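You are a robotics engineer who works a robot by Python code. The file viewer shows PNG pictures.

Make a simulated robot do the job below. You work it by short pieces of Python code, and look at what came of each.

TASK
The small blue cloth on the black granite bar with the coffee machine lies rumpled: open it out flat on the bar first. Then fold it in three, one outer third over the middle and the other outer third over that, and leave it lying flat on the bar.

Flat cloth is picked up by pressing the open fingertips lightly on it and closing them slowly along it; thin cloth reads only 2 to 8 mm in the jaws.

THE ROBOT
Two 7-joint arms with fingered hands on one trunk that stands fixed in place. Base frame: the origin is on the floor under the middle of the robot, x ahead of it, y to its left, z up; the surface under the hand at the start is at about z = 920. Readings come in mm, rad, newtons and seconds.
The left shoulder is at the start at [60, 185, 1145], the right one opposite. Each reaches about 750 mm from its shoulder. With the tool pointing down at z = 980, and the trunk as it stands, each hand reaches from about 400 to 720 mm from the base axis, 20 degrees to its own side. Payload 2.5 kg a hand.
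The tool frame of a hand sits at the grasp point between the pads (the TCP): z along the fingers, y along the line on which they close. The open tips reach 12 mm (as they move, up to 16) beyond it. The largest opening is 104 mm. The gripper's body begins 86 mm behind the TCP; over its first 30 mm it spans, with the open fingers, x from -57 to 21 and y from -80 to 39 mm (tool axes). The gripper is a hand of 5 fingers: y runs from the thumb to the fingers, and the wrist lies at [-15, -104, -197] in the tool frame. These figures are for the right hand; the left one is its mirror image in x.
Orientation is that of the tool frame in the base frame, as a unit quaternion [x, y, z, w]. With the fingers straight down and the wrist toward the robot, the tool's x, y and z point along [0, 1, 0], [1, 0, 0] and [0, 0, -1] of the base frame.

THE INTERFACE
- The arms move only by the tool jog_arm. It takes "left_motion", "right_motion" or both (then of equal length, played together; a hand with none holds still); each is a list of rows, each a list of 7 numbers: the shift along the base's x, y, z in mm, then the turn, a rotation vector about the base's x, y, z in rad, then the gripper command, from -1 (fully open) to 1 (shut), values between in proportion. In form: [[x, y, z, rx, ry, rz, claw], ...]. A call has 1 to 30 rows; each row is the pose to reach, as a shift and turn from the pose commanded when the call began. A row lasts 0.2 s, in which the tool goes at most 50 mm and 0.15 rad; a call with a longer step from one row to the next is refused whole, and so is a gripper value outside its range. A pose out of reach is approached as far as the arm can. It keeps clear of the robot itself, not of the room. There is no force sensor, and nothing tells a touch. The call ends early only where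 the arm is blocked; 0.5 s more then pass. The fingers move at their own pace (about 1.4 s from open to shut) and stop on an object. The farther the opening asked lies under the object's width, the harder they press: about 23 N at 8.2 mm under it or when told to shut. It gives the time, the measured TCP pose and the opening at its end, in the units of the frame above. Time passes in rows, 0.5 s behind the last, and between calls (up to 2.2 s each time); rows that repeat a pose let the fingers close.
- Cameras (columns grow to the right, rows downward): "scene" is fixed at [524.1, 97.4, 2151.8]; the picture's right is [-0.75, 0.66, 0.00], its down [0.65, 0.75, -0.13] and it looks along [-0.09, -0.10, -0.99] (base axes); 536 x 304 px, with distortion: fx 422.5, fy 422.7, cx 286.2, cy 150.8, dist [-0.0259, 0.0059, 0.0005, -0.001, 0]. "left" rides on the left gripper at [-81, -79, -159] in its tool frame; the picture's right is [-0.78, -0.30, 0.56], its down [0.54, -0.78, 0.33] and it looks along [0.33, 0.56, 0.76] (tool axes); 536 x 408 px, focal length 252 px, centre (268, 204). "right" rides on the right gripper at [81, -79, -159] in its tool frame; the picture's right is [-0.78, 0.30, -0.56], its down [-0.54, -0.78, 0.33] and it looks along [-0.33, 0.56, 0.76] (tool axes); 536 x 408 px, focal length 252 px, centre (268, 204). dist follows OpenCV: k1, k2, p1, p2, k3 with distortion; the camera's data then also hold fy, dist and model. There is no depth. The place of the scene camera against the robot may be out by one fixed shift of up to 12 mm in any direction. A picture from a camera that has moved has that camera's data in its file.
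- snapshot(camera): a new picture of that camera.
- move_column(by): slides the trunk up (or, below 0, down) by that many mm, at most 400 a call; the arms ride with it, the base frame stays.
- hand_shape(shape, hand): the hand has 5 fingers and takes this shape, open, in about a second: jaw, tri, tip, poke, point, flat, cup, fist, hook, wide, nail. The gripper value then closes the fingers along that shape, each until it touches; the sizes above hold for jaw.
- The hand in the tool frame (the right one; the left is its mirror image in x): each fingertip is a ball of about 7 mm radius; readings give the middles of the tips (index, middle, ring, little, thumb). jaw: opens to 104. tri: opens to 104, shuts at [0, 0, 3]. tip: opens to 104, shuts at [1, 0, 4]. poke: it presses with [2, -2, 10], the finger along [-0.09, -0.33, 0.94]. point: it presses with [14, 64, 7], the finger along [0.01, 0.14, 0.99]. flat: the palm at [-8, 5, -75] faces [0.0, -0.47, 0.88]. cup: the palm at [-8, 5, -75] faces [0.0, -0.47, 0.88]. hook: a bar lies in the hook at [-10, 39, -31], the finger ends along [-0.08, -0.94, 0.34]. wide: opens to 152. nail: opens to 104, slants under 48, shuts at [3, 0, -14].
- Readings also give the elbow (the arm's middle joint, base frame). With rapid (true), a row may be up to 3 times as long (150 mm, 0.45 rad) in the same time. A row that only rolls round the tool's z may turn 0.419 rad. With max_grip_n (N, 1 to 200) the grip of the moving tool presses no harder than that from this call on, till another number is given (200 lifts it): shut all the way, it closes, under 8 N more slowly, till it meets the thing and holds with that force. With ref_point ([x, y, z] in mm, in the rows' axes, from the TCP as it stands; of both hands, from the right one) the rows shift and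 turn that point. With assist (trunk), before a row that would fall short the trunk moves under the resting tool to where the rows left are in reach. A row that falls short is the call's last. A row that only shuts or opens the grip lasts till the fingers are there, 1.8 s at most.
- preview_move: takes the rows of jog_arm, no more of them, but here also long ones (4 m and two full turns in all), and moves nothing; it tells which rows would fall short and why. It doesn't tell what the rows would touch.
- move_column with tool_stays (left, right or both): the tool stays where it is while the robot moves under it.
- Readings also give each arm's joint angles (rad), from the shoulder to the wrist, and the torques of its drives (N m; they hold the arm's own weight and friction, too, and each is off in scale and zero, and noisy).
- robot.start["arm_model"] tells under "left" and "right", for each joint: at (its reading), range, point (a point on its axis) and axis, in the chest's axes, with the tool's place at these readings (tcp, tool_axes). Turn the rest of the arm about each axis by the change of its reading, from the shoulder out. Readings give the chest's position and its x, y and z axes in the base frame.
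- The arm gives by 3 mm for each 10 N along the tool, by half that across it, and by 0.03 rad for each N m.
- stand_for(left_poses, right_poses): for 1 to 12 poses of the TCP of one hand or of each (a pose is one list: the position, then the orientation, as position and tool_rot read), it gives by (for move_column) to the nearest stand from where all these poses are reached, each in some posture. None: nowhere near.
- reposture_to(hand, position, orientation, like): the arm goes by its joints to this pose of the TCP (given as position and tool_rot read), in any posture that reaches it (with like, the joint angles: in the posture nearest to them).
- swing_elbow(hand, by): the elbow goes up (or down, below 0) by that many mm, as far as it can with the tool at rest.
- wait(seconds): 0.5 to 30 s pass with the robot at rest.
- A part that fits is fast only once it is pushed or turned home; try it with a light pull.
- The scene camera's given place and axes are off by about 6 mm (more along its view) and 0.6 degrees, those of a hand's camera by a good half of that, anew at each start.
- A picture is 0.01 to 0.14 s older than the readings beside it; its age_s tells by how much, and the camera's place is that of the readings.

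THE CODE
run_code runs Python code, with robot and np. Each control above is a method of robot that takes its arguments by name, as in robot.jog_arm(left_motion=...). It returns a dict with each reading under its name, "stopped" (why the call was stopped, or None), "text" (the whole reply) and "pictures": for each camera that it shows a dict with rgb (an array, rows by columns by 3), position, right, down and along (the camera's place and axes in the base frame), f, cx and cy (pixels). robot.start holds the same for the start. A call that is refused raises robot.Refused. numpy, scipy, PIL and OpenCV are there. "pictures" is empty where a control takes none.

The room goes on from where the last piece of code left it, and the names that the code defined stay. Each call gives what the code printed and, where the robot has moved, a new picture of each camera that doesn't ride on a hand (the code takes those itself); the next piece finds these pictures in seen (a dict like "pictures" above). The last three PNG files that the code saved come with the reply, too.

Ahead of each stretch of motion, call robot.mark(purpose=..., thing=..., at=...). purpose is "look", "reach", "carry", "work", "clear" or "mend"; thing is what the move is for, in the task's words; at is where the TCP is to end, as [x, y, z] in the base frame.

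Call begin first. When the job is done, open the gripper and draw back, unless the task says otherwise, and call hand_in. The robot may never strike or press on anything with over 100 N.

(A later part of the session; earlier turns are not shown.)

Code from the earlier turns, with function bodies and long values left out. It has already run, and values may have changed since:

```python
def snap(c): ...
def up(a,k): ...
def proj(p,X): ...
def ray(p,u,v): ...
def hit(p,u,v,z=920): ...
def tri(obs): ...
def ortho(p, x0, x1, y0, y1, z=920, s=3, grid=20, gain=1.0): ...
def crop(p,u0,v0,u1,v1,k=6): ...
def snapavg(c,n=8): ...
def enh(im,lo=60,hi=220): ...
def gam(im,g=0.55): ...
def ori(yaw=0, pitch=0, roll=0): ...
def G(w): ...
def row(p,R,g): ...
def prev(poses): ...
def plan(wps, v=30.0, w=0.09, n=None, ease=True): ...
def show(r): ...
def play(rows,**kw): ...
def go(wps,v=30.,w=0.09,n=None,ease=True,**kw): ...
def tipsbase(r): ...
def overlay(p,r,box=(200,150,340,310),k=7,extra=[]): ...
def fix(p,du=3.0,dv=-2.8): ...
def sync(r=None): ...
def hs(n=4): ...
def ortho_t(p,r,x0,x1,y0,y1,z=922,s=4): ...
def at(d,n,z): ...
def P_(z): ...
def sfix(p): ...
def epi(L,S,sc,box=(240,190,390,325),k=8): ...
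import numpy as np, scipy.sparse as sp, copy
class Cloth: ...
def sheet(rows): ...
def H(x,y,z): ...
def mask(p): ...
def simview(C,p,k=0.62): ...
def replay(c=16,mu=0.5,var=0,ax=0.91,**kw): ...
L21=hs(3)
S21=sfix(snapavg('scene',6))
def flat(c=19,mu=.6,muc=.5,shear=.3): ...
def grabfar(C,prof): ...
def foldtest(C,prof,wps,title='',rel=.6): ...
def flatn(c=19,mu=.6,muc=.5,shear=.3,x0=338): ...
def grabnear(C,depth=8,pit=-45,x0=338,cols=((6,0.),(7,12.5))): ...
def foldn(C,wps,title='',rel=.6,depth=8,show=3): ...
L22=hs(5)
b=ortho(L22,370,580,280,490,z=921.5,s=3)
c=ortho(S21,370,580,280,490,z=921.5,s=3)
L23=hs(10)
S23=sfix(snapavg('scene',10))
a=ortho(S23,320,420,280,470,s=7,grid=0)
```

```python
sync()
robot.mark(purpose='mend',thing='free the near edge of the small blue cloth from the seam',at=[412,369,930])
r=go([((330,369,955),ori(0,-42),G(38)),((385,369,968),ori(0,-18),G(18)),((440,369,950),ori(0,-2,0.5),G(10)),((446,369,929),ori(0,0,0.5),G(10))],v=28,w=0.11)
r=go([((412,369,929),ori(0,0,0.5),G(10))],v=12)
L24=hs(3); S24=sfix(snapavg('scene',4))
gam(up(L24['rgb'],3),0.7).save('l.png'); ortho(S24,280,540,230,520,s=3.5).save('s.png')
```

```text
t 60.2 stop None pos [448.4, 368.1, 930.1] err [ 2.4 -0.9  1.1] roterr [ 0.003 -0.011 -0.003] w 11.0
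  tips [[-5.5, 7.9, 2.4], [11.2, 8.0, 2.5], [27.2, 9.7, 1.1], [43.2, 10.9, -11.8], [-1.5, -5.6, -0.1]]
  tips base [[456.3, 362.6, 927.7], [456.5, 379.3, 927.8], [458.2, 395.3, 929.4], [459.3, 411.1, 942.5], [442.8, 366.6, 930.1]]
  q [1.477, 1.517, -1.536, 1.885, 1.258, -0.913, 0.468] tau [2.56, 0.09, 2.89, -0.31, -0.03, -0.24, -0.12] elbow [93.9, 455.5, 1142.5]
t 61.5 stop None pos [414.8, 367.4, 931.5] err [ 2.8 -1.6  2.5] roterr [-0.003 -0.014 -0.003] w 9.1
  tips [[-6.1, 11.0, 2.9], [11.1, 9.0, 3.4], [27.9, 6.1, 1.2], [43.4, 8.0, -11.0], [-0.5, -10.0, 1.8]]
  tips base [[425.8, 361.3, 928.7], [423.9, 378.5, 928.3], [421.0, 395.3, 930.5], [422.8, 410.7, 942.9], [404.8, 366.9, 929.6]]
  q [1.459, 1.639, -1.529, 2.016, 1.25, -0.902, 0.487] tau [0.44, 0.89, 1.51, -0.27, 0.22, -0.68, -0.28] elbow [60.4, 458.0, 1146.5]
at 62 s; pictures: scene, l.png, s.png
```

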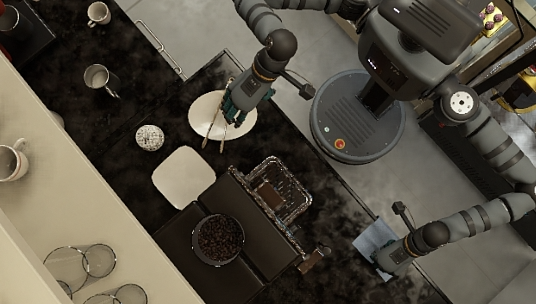

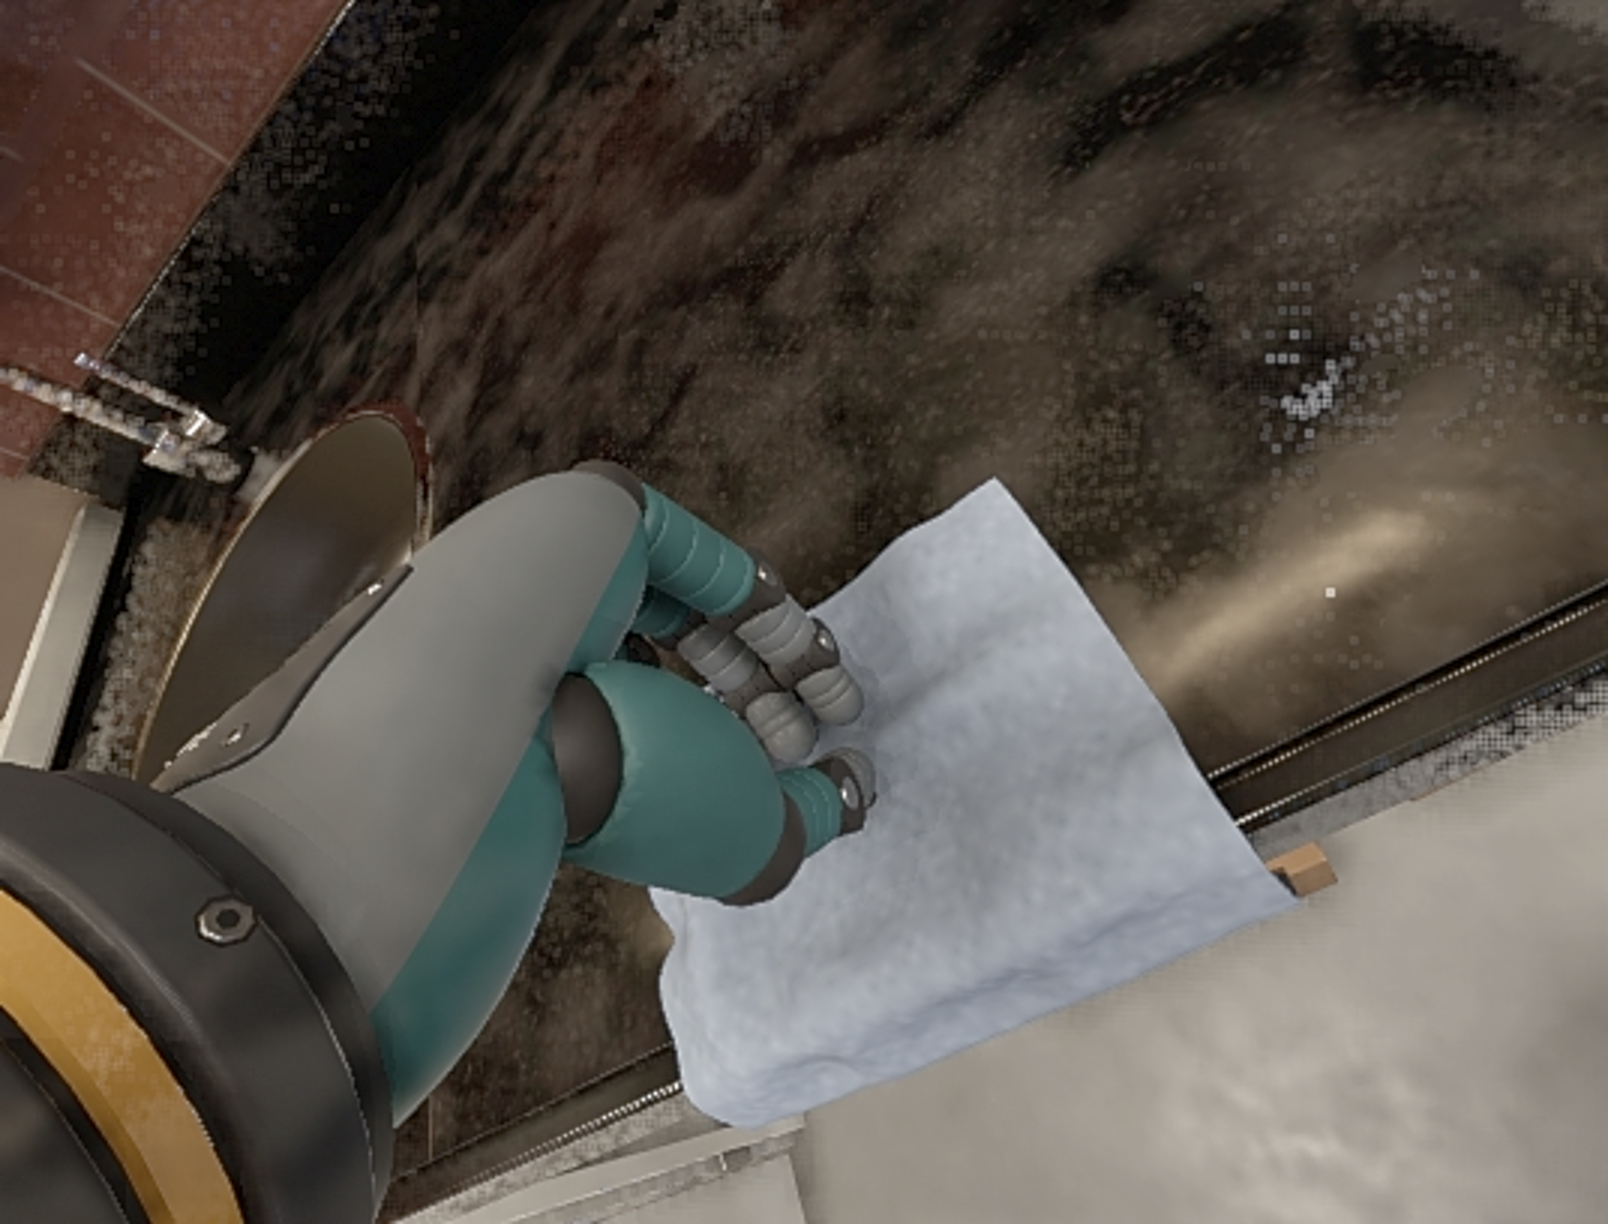

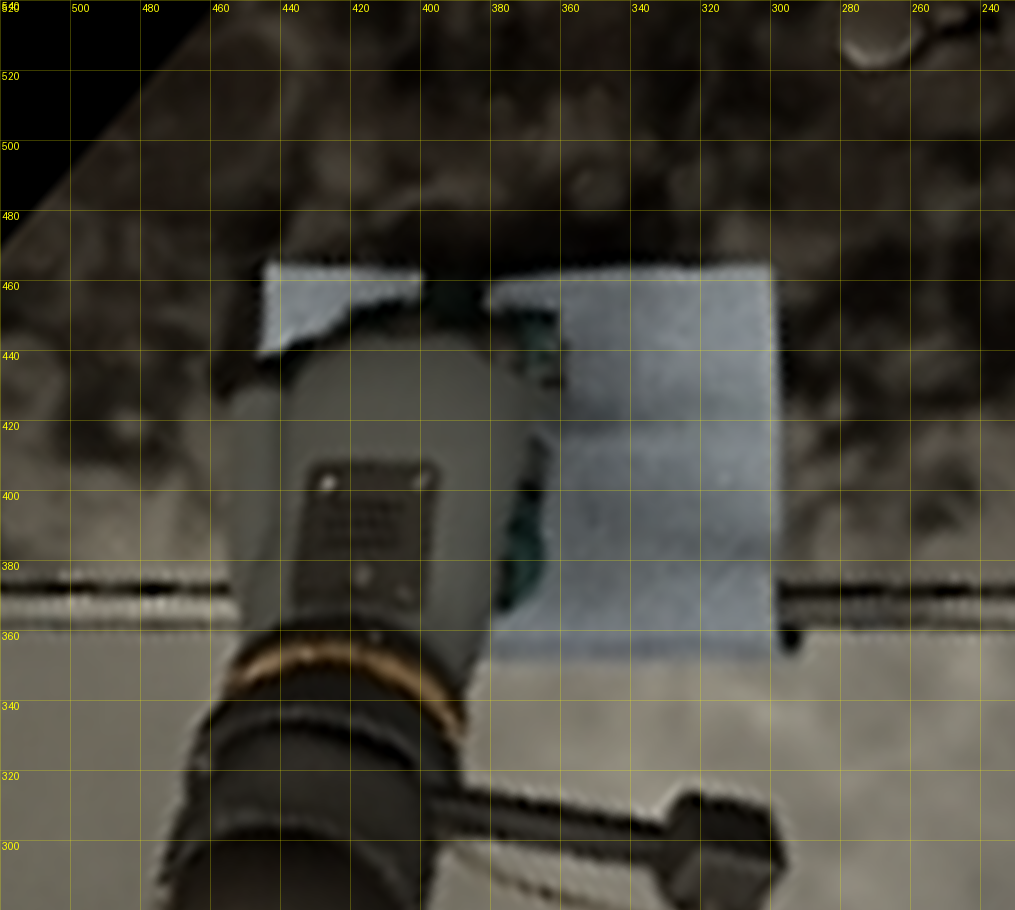

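```python
L24=hs(8)
enh(crop(L24,205,240,455,390,6),30,210).save('l.png')
d=ray(L24,1300/3-.5,900/3-.5)
for z in (920,905,890,875,860): print((L24['position']+d*(z-L24['position'][2])/d[2]).round(1), hit(S24,*proj(S24,[352,299,920])[0],z).round(1))
gam(crop(S24,345,200,400,255,16)).save('s.png')
```

```text
[345.7 291.9 920. ] [352. 299. 920.]
[346.6 292.5 905. ] [349.7 301.4 905. ]
[347.5 293.1 890. ] [347.5 303.8 890. ]
[348.5 293.8 875. ] [345.2 306.3 875. ]
[349.4 294.4 860. ] [343.  308.7 860. ]
at 62 s; pictures: l.png, s.png
```

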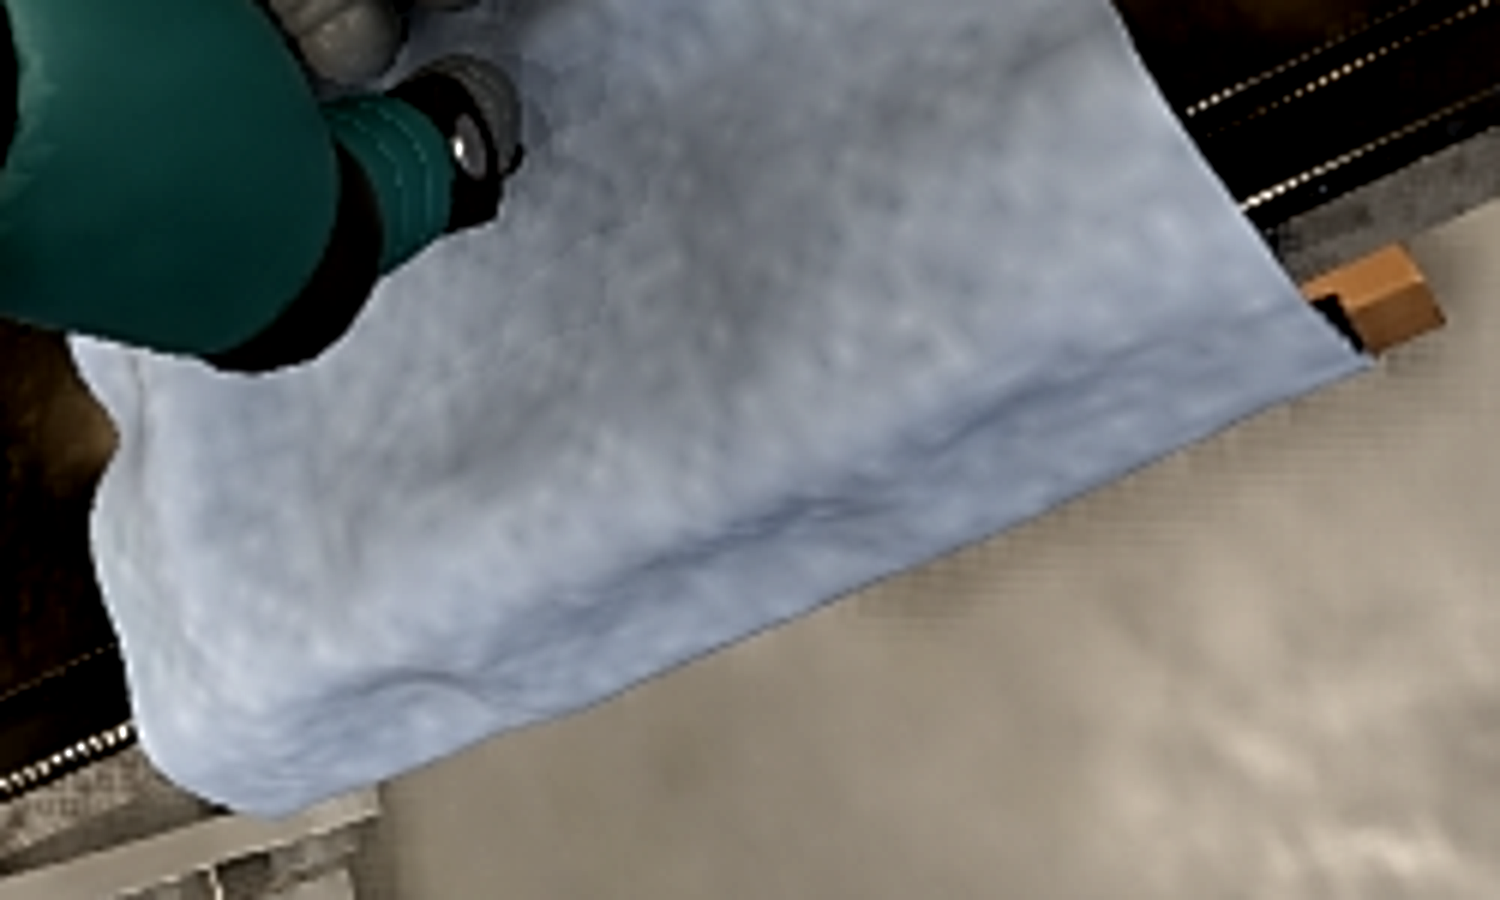

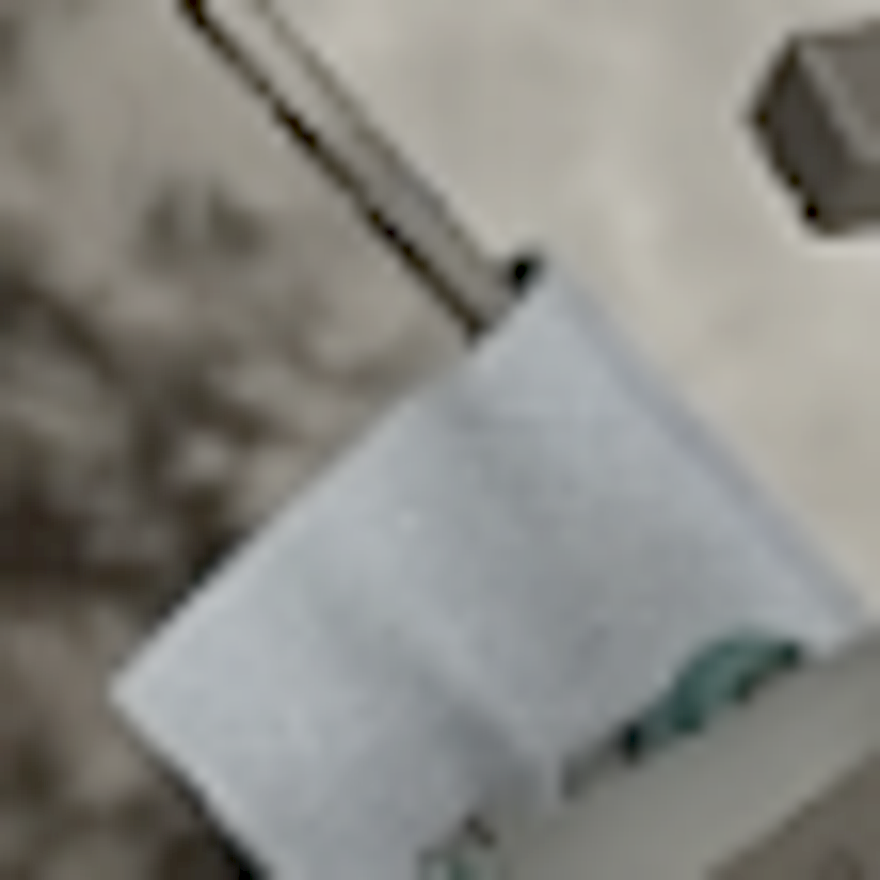

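```python
robot.mark(purpose='work',thing='draw the small blue cloth back to a short overhang',at=[440,369,930])
r=go([((441,369,929.5),ori(0,0,0.5),G(10))],v=12)
sync()
robot.mark(purpose='reach',thing='near edge of the small blue cloth',at=[325,369,922])
r=go([((434,369,952),ori(0,-5),G(14)),((375,369,970),ori(0,-24),G(34)),((326,369,952),ori(0,-42),G(48)),((326,369,924),ori(0,-46),G(48))],v=28,w=0.11)
L25=hs(8); S25=sfix(snapavg('scene',6))
gam(crop(L25,230,160,400,305,8),0.7).save('l.png'); ortho(S25,280,540,230,520,s=3.5).save('s.png')
```

```text
t 62.9 stop None pos [440.5, 365.2, 931.7] err [-0.5 -3.8  2.2] roterr [-0.002  0.004 -0.004] w 9.9
  tips [[-6.1, 11.0, 2.9], [11.1, 9.0, 3.4], [28.2, 5.2, 1.0], [43.4, 8.0, -11.0], [0.3, -16.3, 3.3]]
  tips base [[451.5, 359.1, 928.7], [449.5, 376.3, 928.3], [445.8, 393.4, 930.9], [448.7, 408.5, 943.0], [424.2, 365.6, 928.5]]
  q [1.459, 1.527, -1.51, 1.899, 1.271, -0.935, 0.464] tau [2.02, -0.27, 2.41, -0.49, -0.41, 0.55, -0.04] elbow [91.4, 455.5, 1144.6]
t 65.7 stop None pos [326.5, 372.7, 918.9] err [ 0.5  3.7 -5.1] roterr [0.001 0.001 0.004] w 47.0
  tips [[-5.9, 31.0, 4.9], [10.2, 30.7, 4.1], [27.6, 32.1, -0.7], [42.9, 33.7, -12.3], [0.0, -32.1, 3.2]]
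  tips base [[351.6, 366.9, 937.8], [350.8, 383.0, 938.1], [348.2, 400.3, 942.5], [340.9, 415.6, 951.7], [306.5, 372.7, 893.6]]
  q [1.943, 2.525, -2.398, 2.243, 0.412, 0.141, 0.517] tau [-2.07, -2.94, 4.32, 2.83, 0.17, 0.95, 0.03] elbow [-134.4, 348.3, 1054.3]
at 66 s; pictures: scene, l.png, s.png
```

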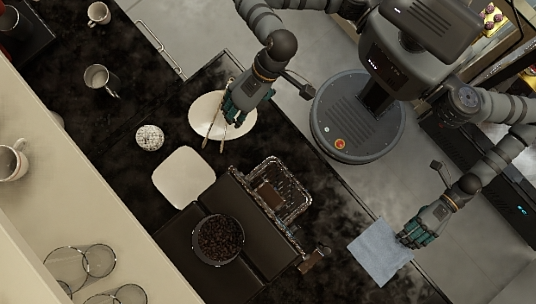

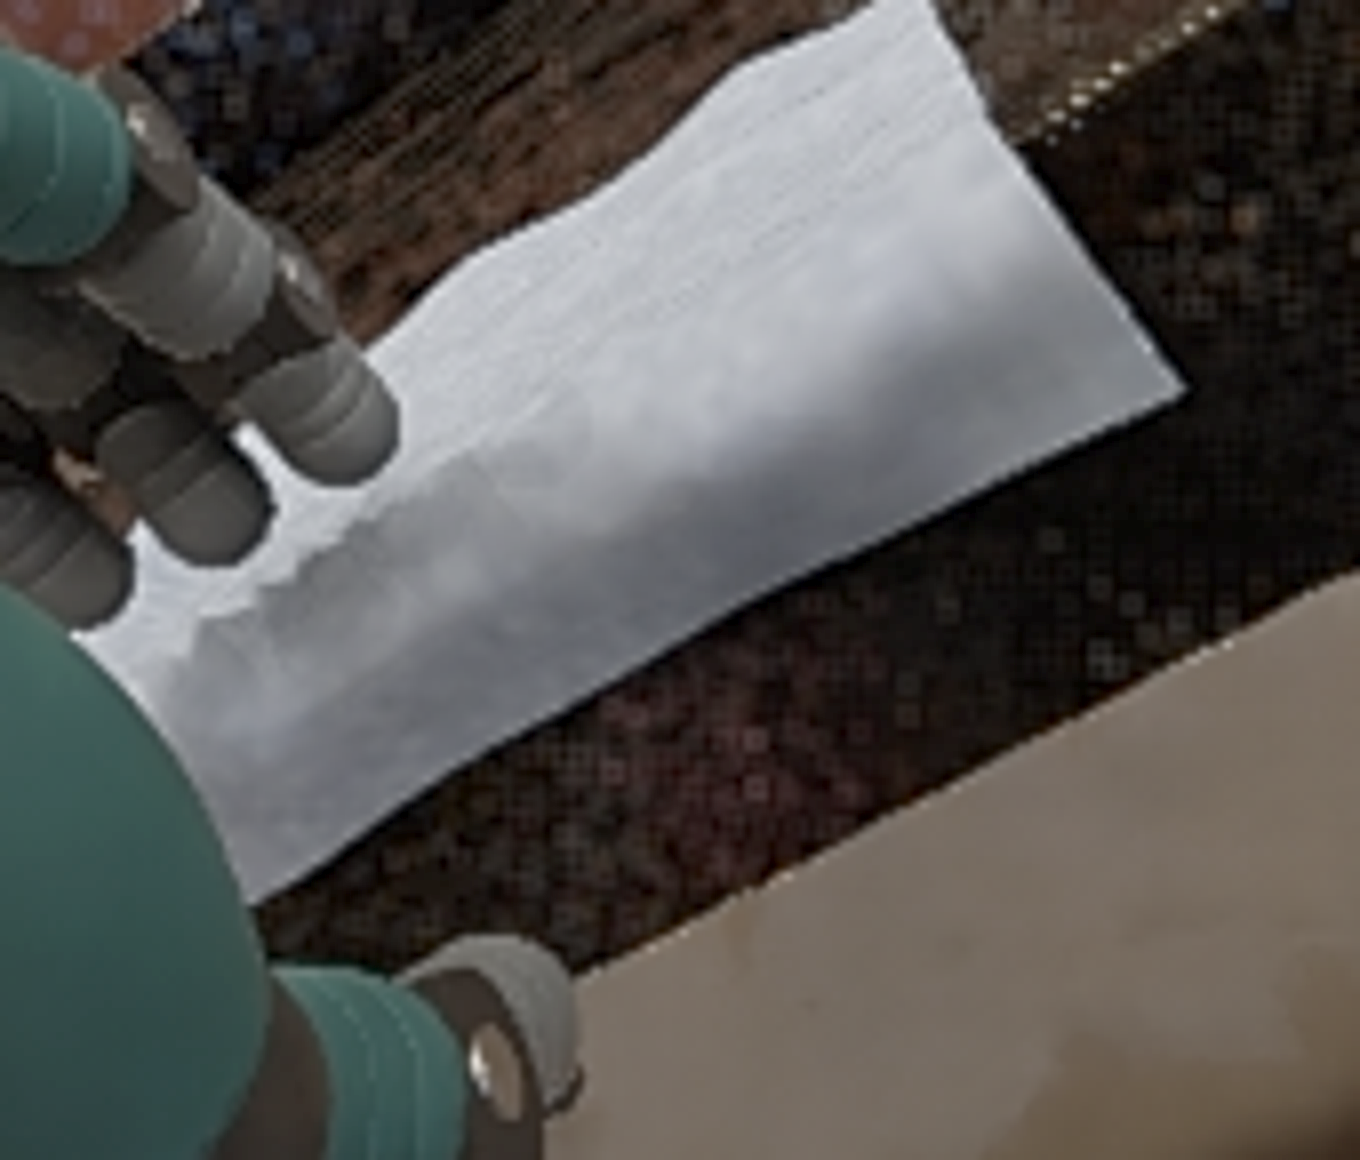

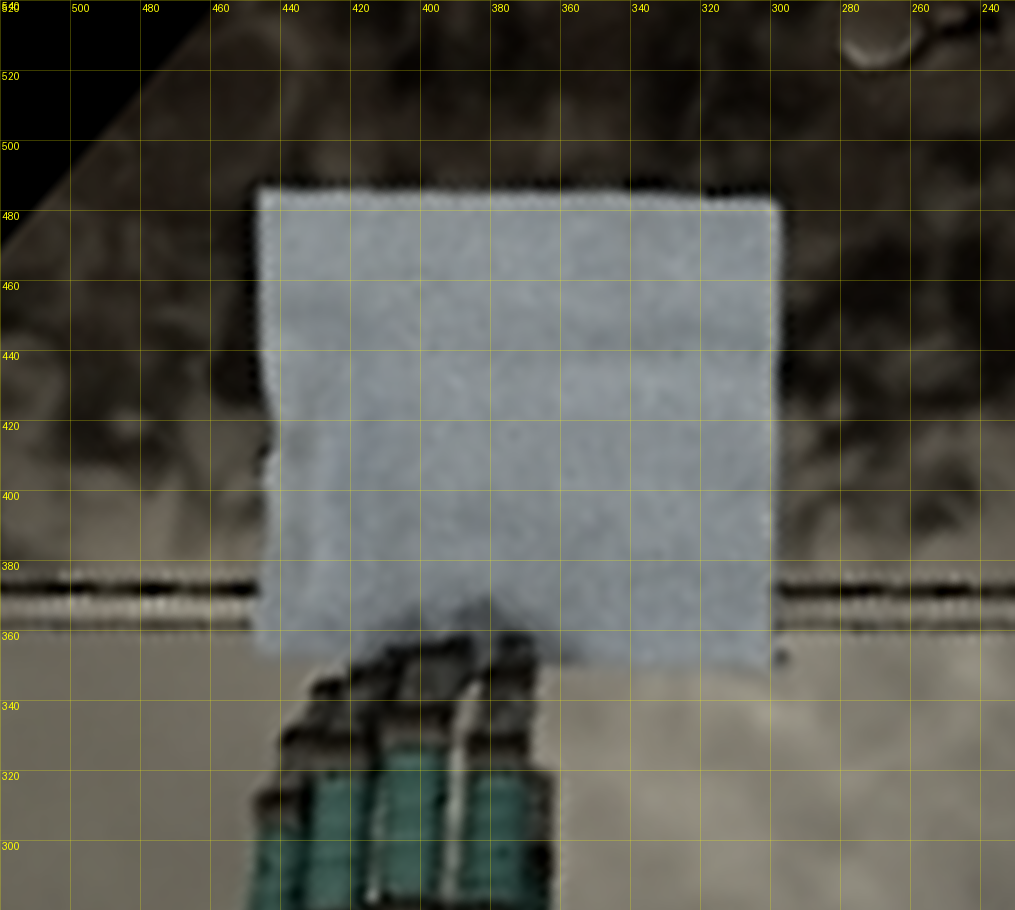

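```python
print(tri([(L25,230+1187/8-.5,160+388/8-.5),(S25,*proj(S25,[352,297,920])[0])]))
for u,v in [(700,628),(450,775),(300,875)]:
    d=ray(L25,230+u/8-.5,160+v/8-.5); print((L25['position']+d*(350-L25['position'][0])/d[0]).round(1))
sync()
def thumb_at(x,z,w,pt,y=369,yaw=0):
    ty=np.interp(w,[0,10,20,30,60],[-4,-10,-17,-23,-38]); tz=np.interp(w,[0,20,60],[1,2.5,3.2])
    R=ori(yaw,pt); return (np.array([x,y,z])-R.apply([0,ty,tz]),R,G(w))
robot.mark(purpose='reach',thing='near edge of the small blue cloth',at=[370,369,911])
r=go([thumb_at(325,881,56,-50),thumb_at(349,881,56,-52)],v=14)
L26=hs(6); overlay(L26,r,(230,150,400,330),7).save('l.png')
```

```text
(array([348.37925875, 297.70365612, 896.27111709]), [array([-4.1,  1.6]), array([-0.7, -0.8])])
[350.  346.7 898.6]
[350.  379.2 898.3]
[350.  401.3 896.9]
t 67.0 stop None pos [369.7, 368.6, 912.0] err [ 1.  -0.4  0.7] roterr [0.001 0.005 0.002] w 55.1
  tips [[-5.8, 34.9, 4.3], [11.2, 34.9, 3.3], [27.8, 36.0, -0.1], [42.5, 37.6, -12.2], [0.6, -35.9, 2.6]]
  tips base [[394.7, 362.8, 936.7], [393.9, 379.8, 937.4], [391.9, 396.4, 940.3], [383.3, 411.1, 949.1], [349.5, 369.2, 882.2]]
  q [2.227, 2.546, -2.553, 2.133, 0.127, 0.14, 0.684] tau [-1.04, -3.27, 4.36, 3.72, 0.08, 0.86, 0.02] elbow [-103.3, 346.6, 997.4]
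at 67 s; pictures: scene, l.png
```

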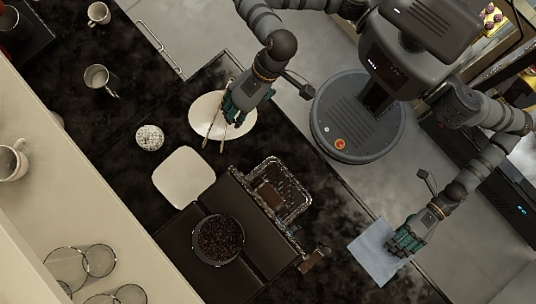

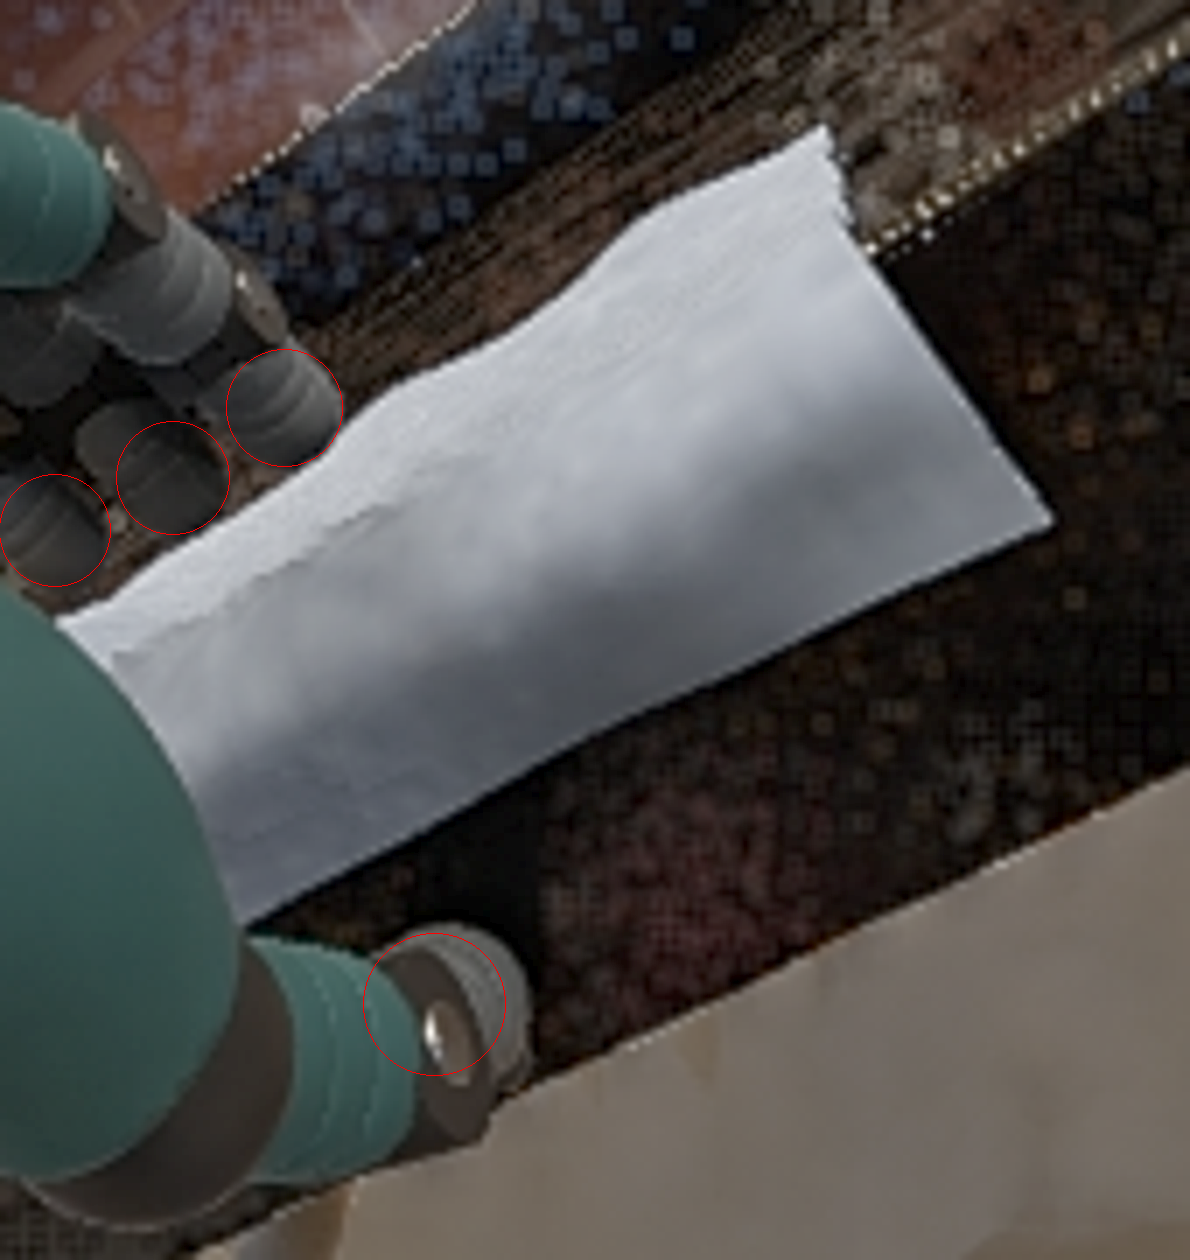

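```python
robot.mark(purpose='reach',thing='near edge of the small blue cloth',at=[347,369,928])
r=go([thumb_at(349,891,54,-51),thumb_at(343,899,46,-50),thumb_at(336,906,36,-48),thumb_at(336,914,24,-46)],n=9,ease=False)
L27=hs(6); overlay(L27,r,(230,150,400,330),7).save('l.png'); S27=sfix(snapavg('scene',6)); ortho(S27,280,540,230,520,s=3.5).save('s.png')
```

```text
t 69.2 stop None pos [349.2, 368.1, 930.5] err [ 1.6 -0.9  0.8] roterr [-0.002 -0.002  0.004] w 22.9
  tips [[-7.1, 16.7, 3.7], [11.3, 18.8, 2.7], [27.8, 18.6, 0.0], [43.2, 21.8, -11.6], [-0.9, -14.1, 2.1]]
  tips base [[363.5, 361.1, 940.0], [364.1, 379.5, 942.2], [362.0, 396.0, 943.9], [355.8, 411.4, 954.2], [340.9, 367.1, 918.9]]
  q [2.033, 2.492, -2.402, 2.267, 0.194, 0.03, 0.75] tau [-0.58, -2.5, 4.24, 2.79, 0.04, 0.98, -0.02] elbow [-116.3, 359.6, 1040.5]
at 70 s; pictures: scene, l.png, s.png
```

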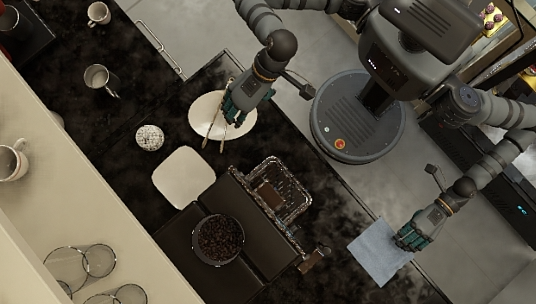

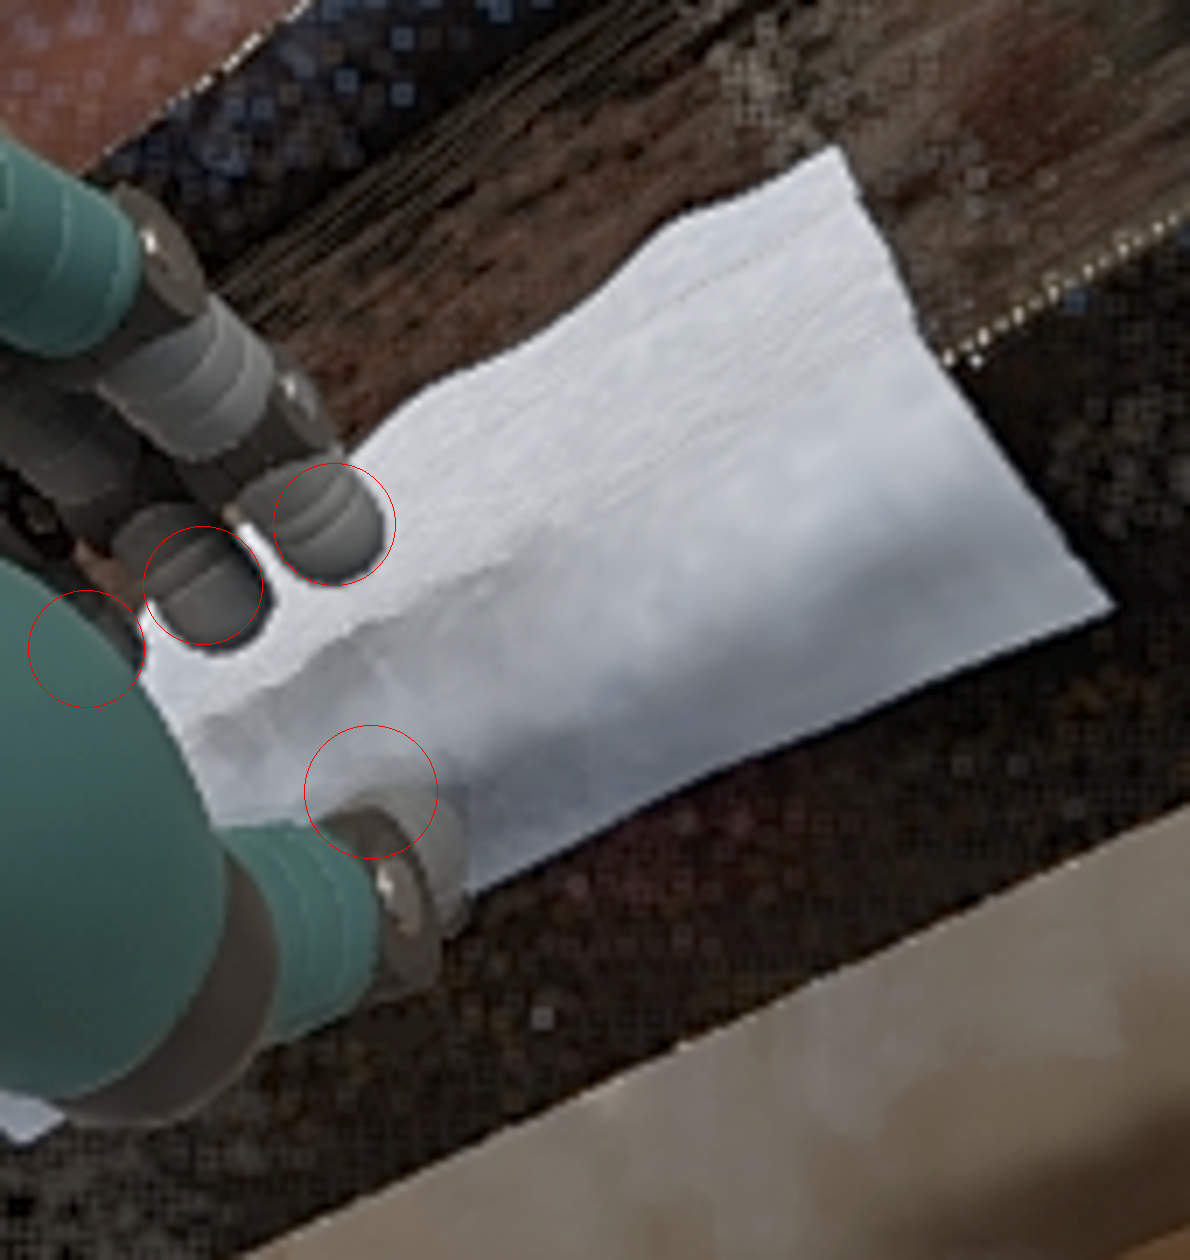

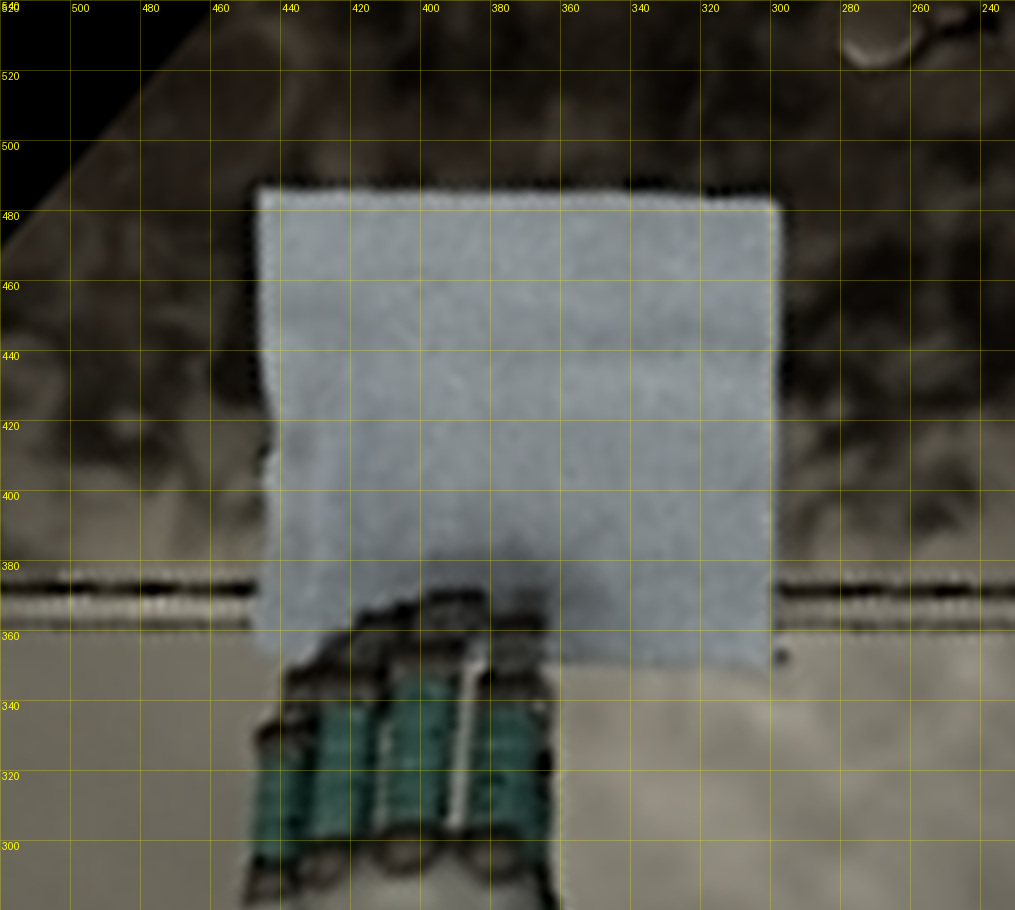

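```python
sync()
robot.mark(purpose='mend',thing='shorten the overhang of the small blue cloth',at=[372,369,903])
Rg=ori(0,-50)
r=go([((344,369,922),ori(0,-48),G(44)),((355,369,911),Rg,G(56)),((358.5,369,902.5),Rg,G(56))],n=6,ease=False)
r=go([((372,369,902.5),Rg,G(56))],v=6)
L28=hs(4); overlay(L28,r,(230,150,400,330),7).save('l.png'); S28=sfix(snapavg('scene',6)); ortho(S28,280,540,230,520,s=3.5).save('s.png')
```

```text
t 71.4 stop None pos [357.5, 368.7, 902.6] err [-1.  -0.3  0.1] roterr [ 0.002 -0.003  0.002] w 53.3
  tips [[-6.5, 35.0, 4.4], [10.4, 34.8, 3.9], [27.8, 35.6, 0.6], [42.8, 36.9, -11.6], [-0.4, -35.2, 3.0]]
  tips base [[383.3, 362.2, 926.7], [382.7, 379.1, 926.9], [380.7, 396.5, 929.6], [372.1, 411.5, 938.5], [337.3, 368.3, 873.6]]
  q [2.183, 2.557, -2.548, 2.14, 0.136, 0.148, 0.67] tau [-1.33, -3.11, 3.6, 3.25, 0.09, 0.73, 0.0] elbow [-108.9, 343.6, 1004.8]
t 72.4 stop None pos [371.3, 370.0, 902.8] err [-0.7  1.   0.3] roterr [ 0.001 -0.     0.004] w 56.1
  tips [[-7.0, 33.9, 3.0], [11.2, 35.1, 3.0], [27.8, 35.6, 0.6], [42.8, 36.9, -11.6], [-0.2, -36.9, 3.9]]
  tips base [[395.4, 363.1, 926.8], [396.1, 381.3, 927.8], [394.5, 397.9, 929.7], [386.0, 412.8, 938.6], [350.6, 369.8, 872.0]]
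  q [2.264, 2.562, -2.559, 2.117, -0.272, 0.12, 1.065] tau [-1.05, -4.13, 4.17, 3.36, 0.23, 0.57, -0.08] elbow [-101.4, 342.2, 992.6]
at 72 s; pictures: scene, l.png, s.png
```

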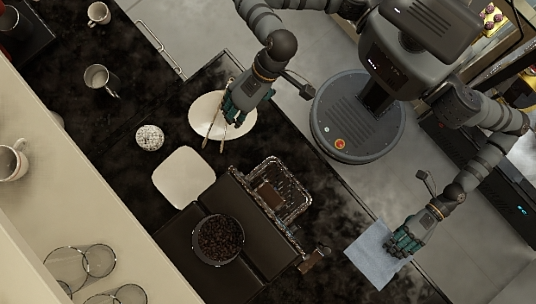

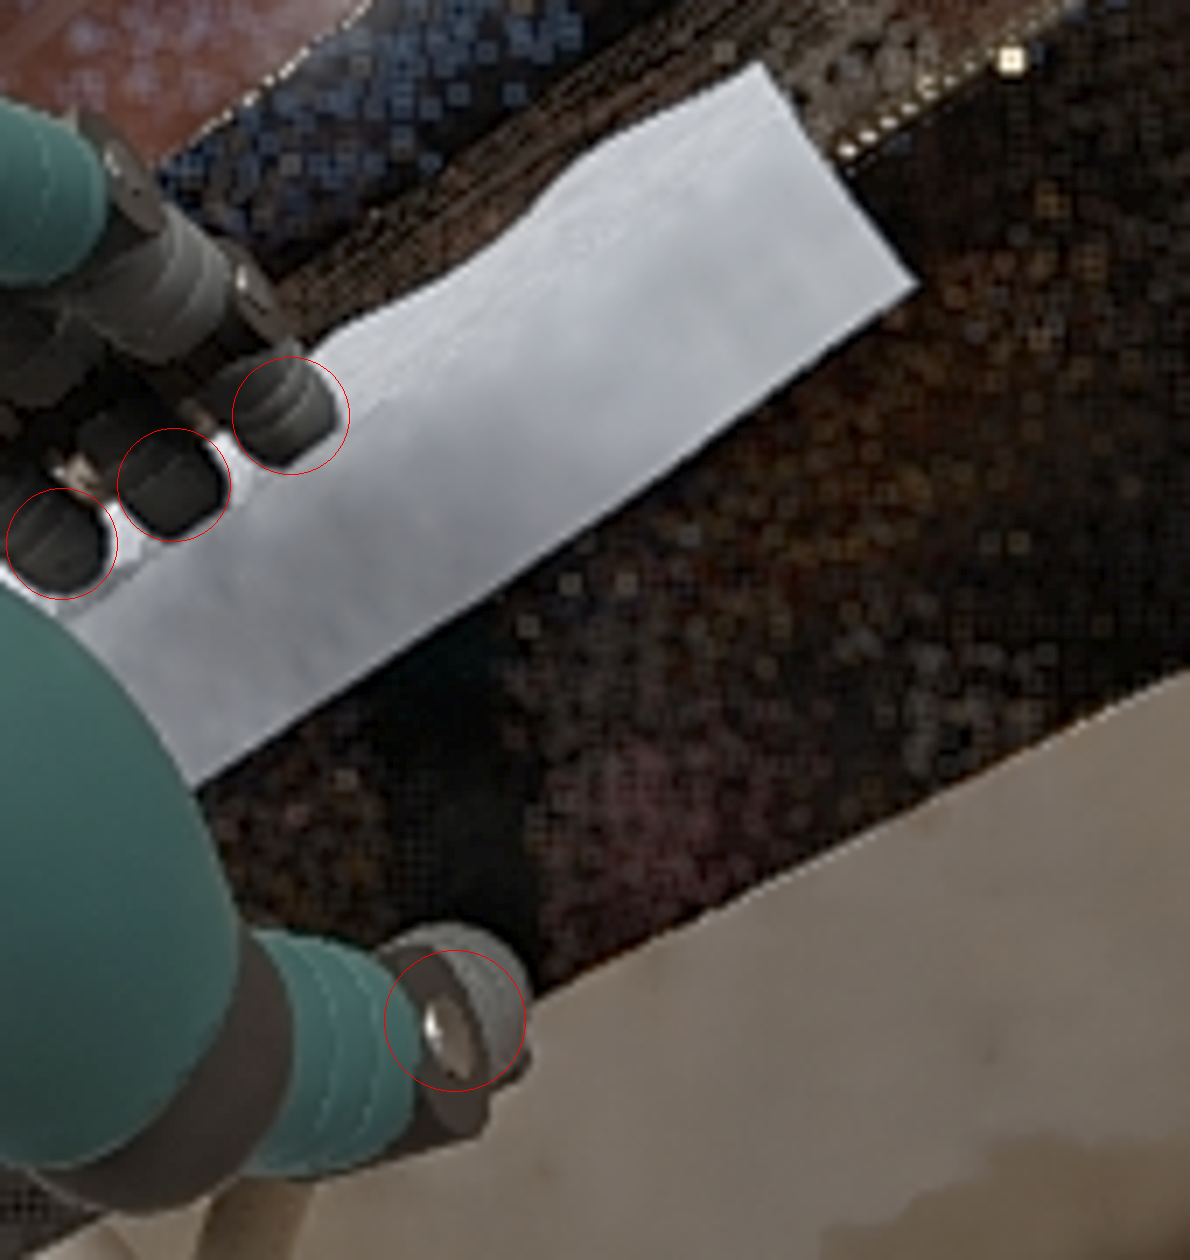

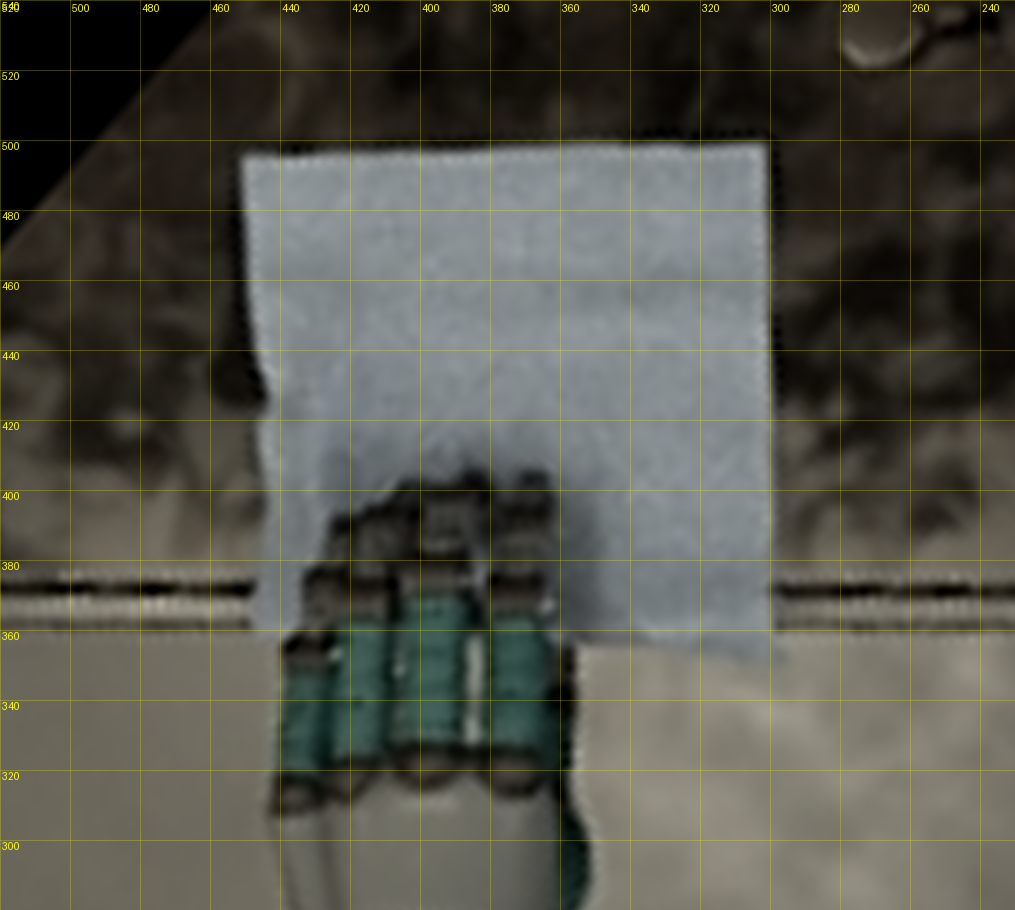

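```python
def finger_at(x,z,w,pt,y=369,yaw=0):
    R=ori(yaw,pt); return (np.array([x,y,z])-R.apply([0,w/2+7,3.8]),R,G(w))
robot.mark(purpose='mend',thing='press the creased edge of the small blue cloth flat',at=[341,369,912])
r=go([finger_at(410,926.5,62,-38)],v=7,w=0.05)
r=go([finger_at(402,940,56,-39),finger_at(372,942,36,-42),finger_at(370,926,34,-42)],n=8,ease=False)
L29=hs(4); overlay(L29,r,(230,150,400,330),7).save('l.png'); S29=sfix(snapavg('scene',6)); ortho(S29,280,540,230,520,s=3.5).save('s.png')
```

```text
t 74.0 stop None pos [376.8, 369.5, 907.0] err [-0.9  0.5  0.9] roterr [ 0.001 -0.001  0.002] w 63.0
  tips [[-5.7, 38.1, 4.1], [11.3, 38.7, 3.3], [28.1, 38.1, 0.1], [43.2, 41.0, -11.5], [0.3, -38.3, 2.1]]
  tips base [[409.3, 363.8, 927.2], [409.3, 380.8, 928.3], [406.8, 397.6, 930.4], [401.9, 412.7, 941.4], [347.9, 369.8, 881.7]]
  q [2.04, 2.262, -2.447, 2.217, -0.127, -0.154, 1.183] tau [-0.25, -3.7, 3.92, 1.85, -0.18, 0.23, -0.1] elbow [-75.1, 399.0, 1058.2]
t 76.2 stop None pos [349.5, 367.2, 915.4] err [-0.1 -1.8  2.6] roterr [ 0.001 -0.007  0.001] w 35.2
  tips [[-5.7, 26.9, 4.2], [11.3, 25.9, 3.8], [28.6, 24.9, -0.3], [42.1, 27.1, -12.3], [-0.1, -25.0, 2.9]]
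  tips base [[372.2, 361.5, 930.4], [371.2, 378.5, 930.1], [367.7, 395.8, 932.4], [361.2, 409.3, 942.8], [333.0, 367.1, 896.4]]
  q [2.012, 2.44, -2.414, 2.253, -0.166, -0.016, 1.129] tau [-1.73, -2.33, 2.34, 1.28, -0.11, 0.24, -0.12] elbow [-108.4, 368.5, 1047.7]
at 76 s; pictures: scene, l.png, s.png
```

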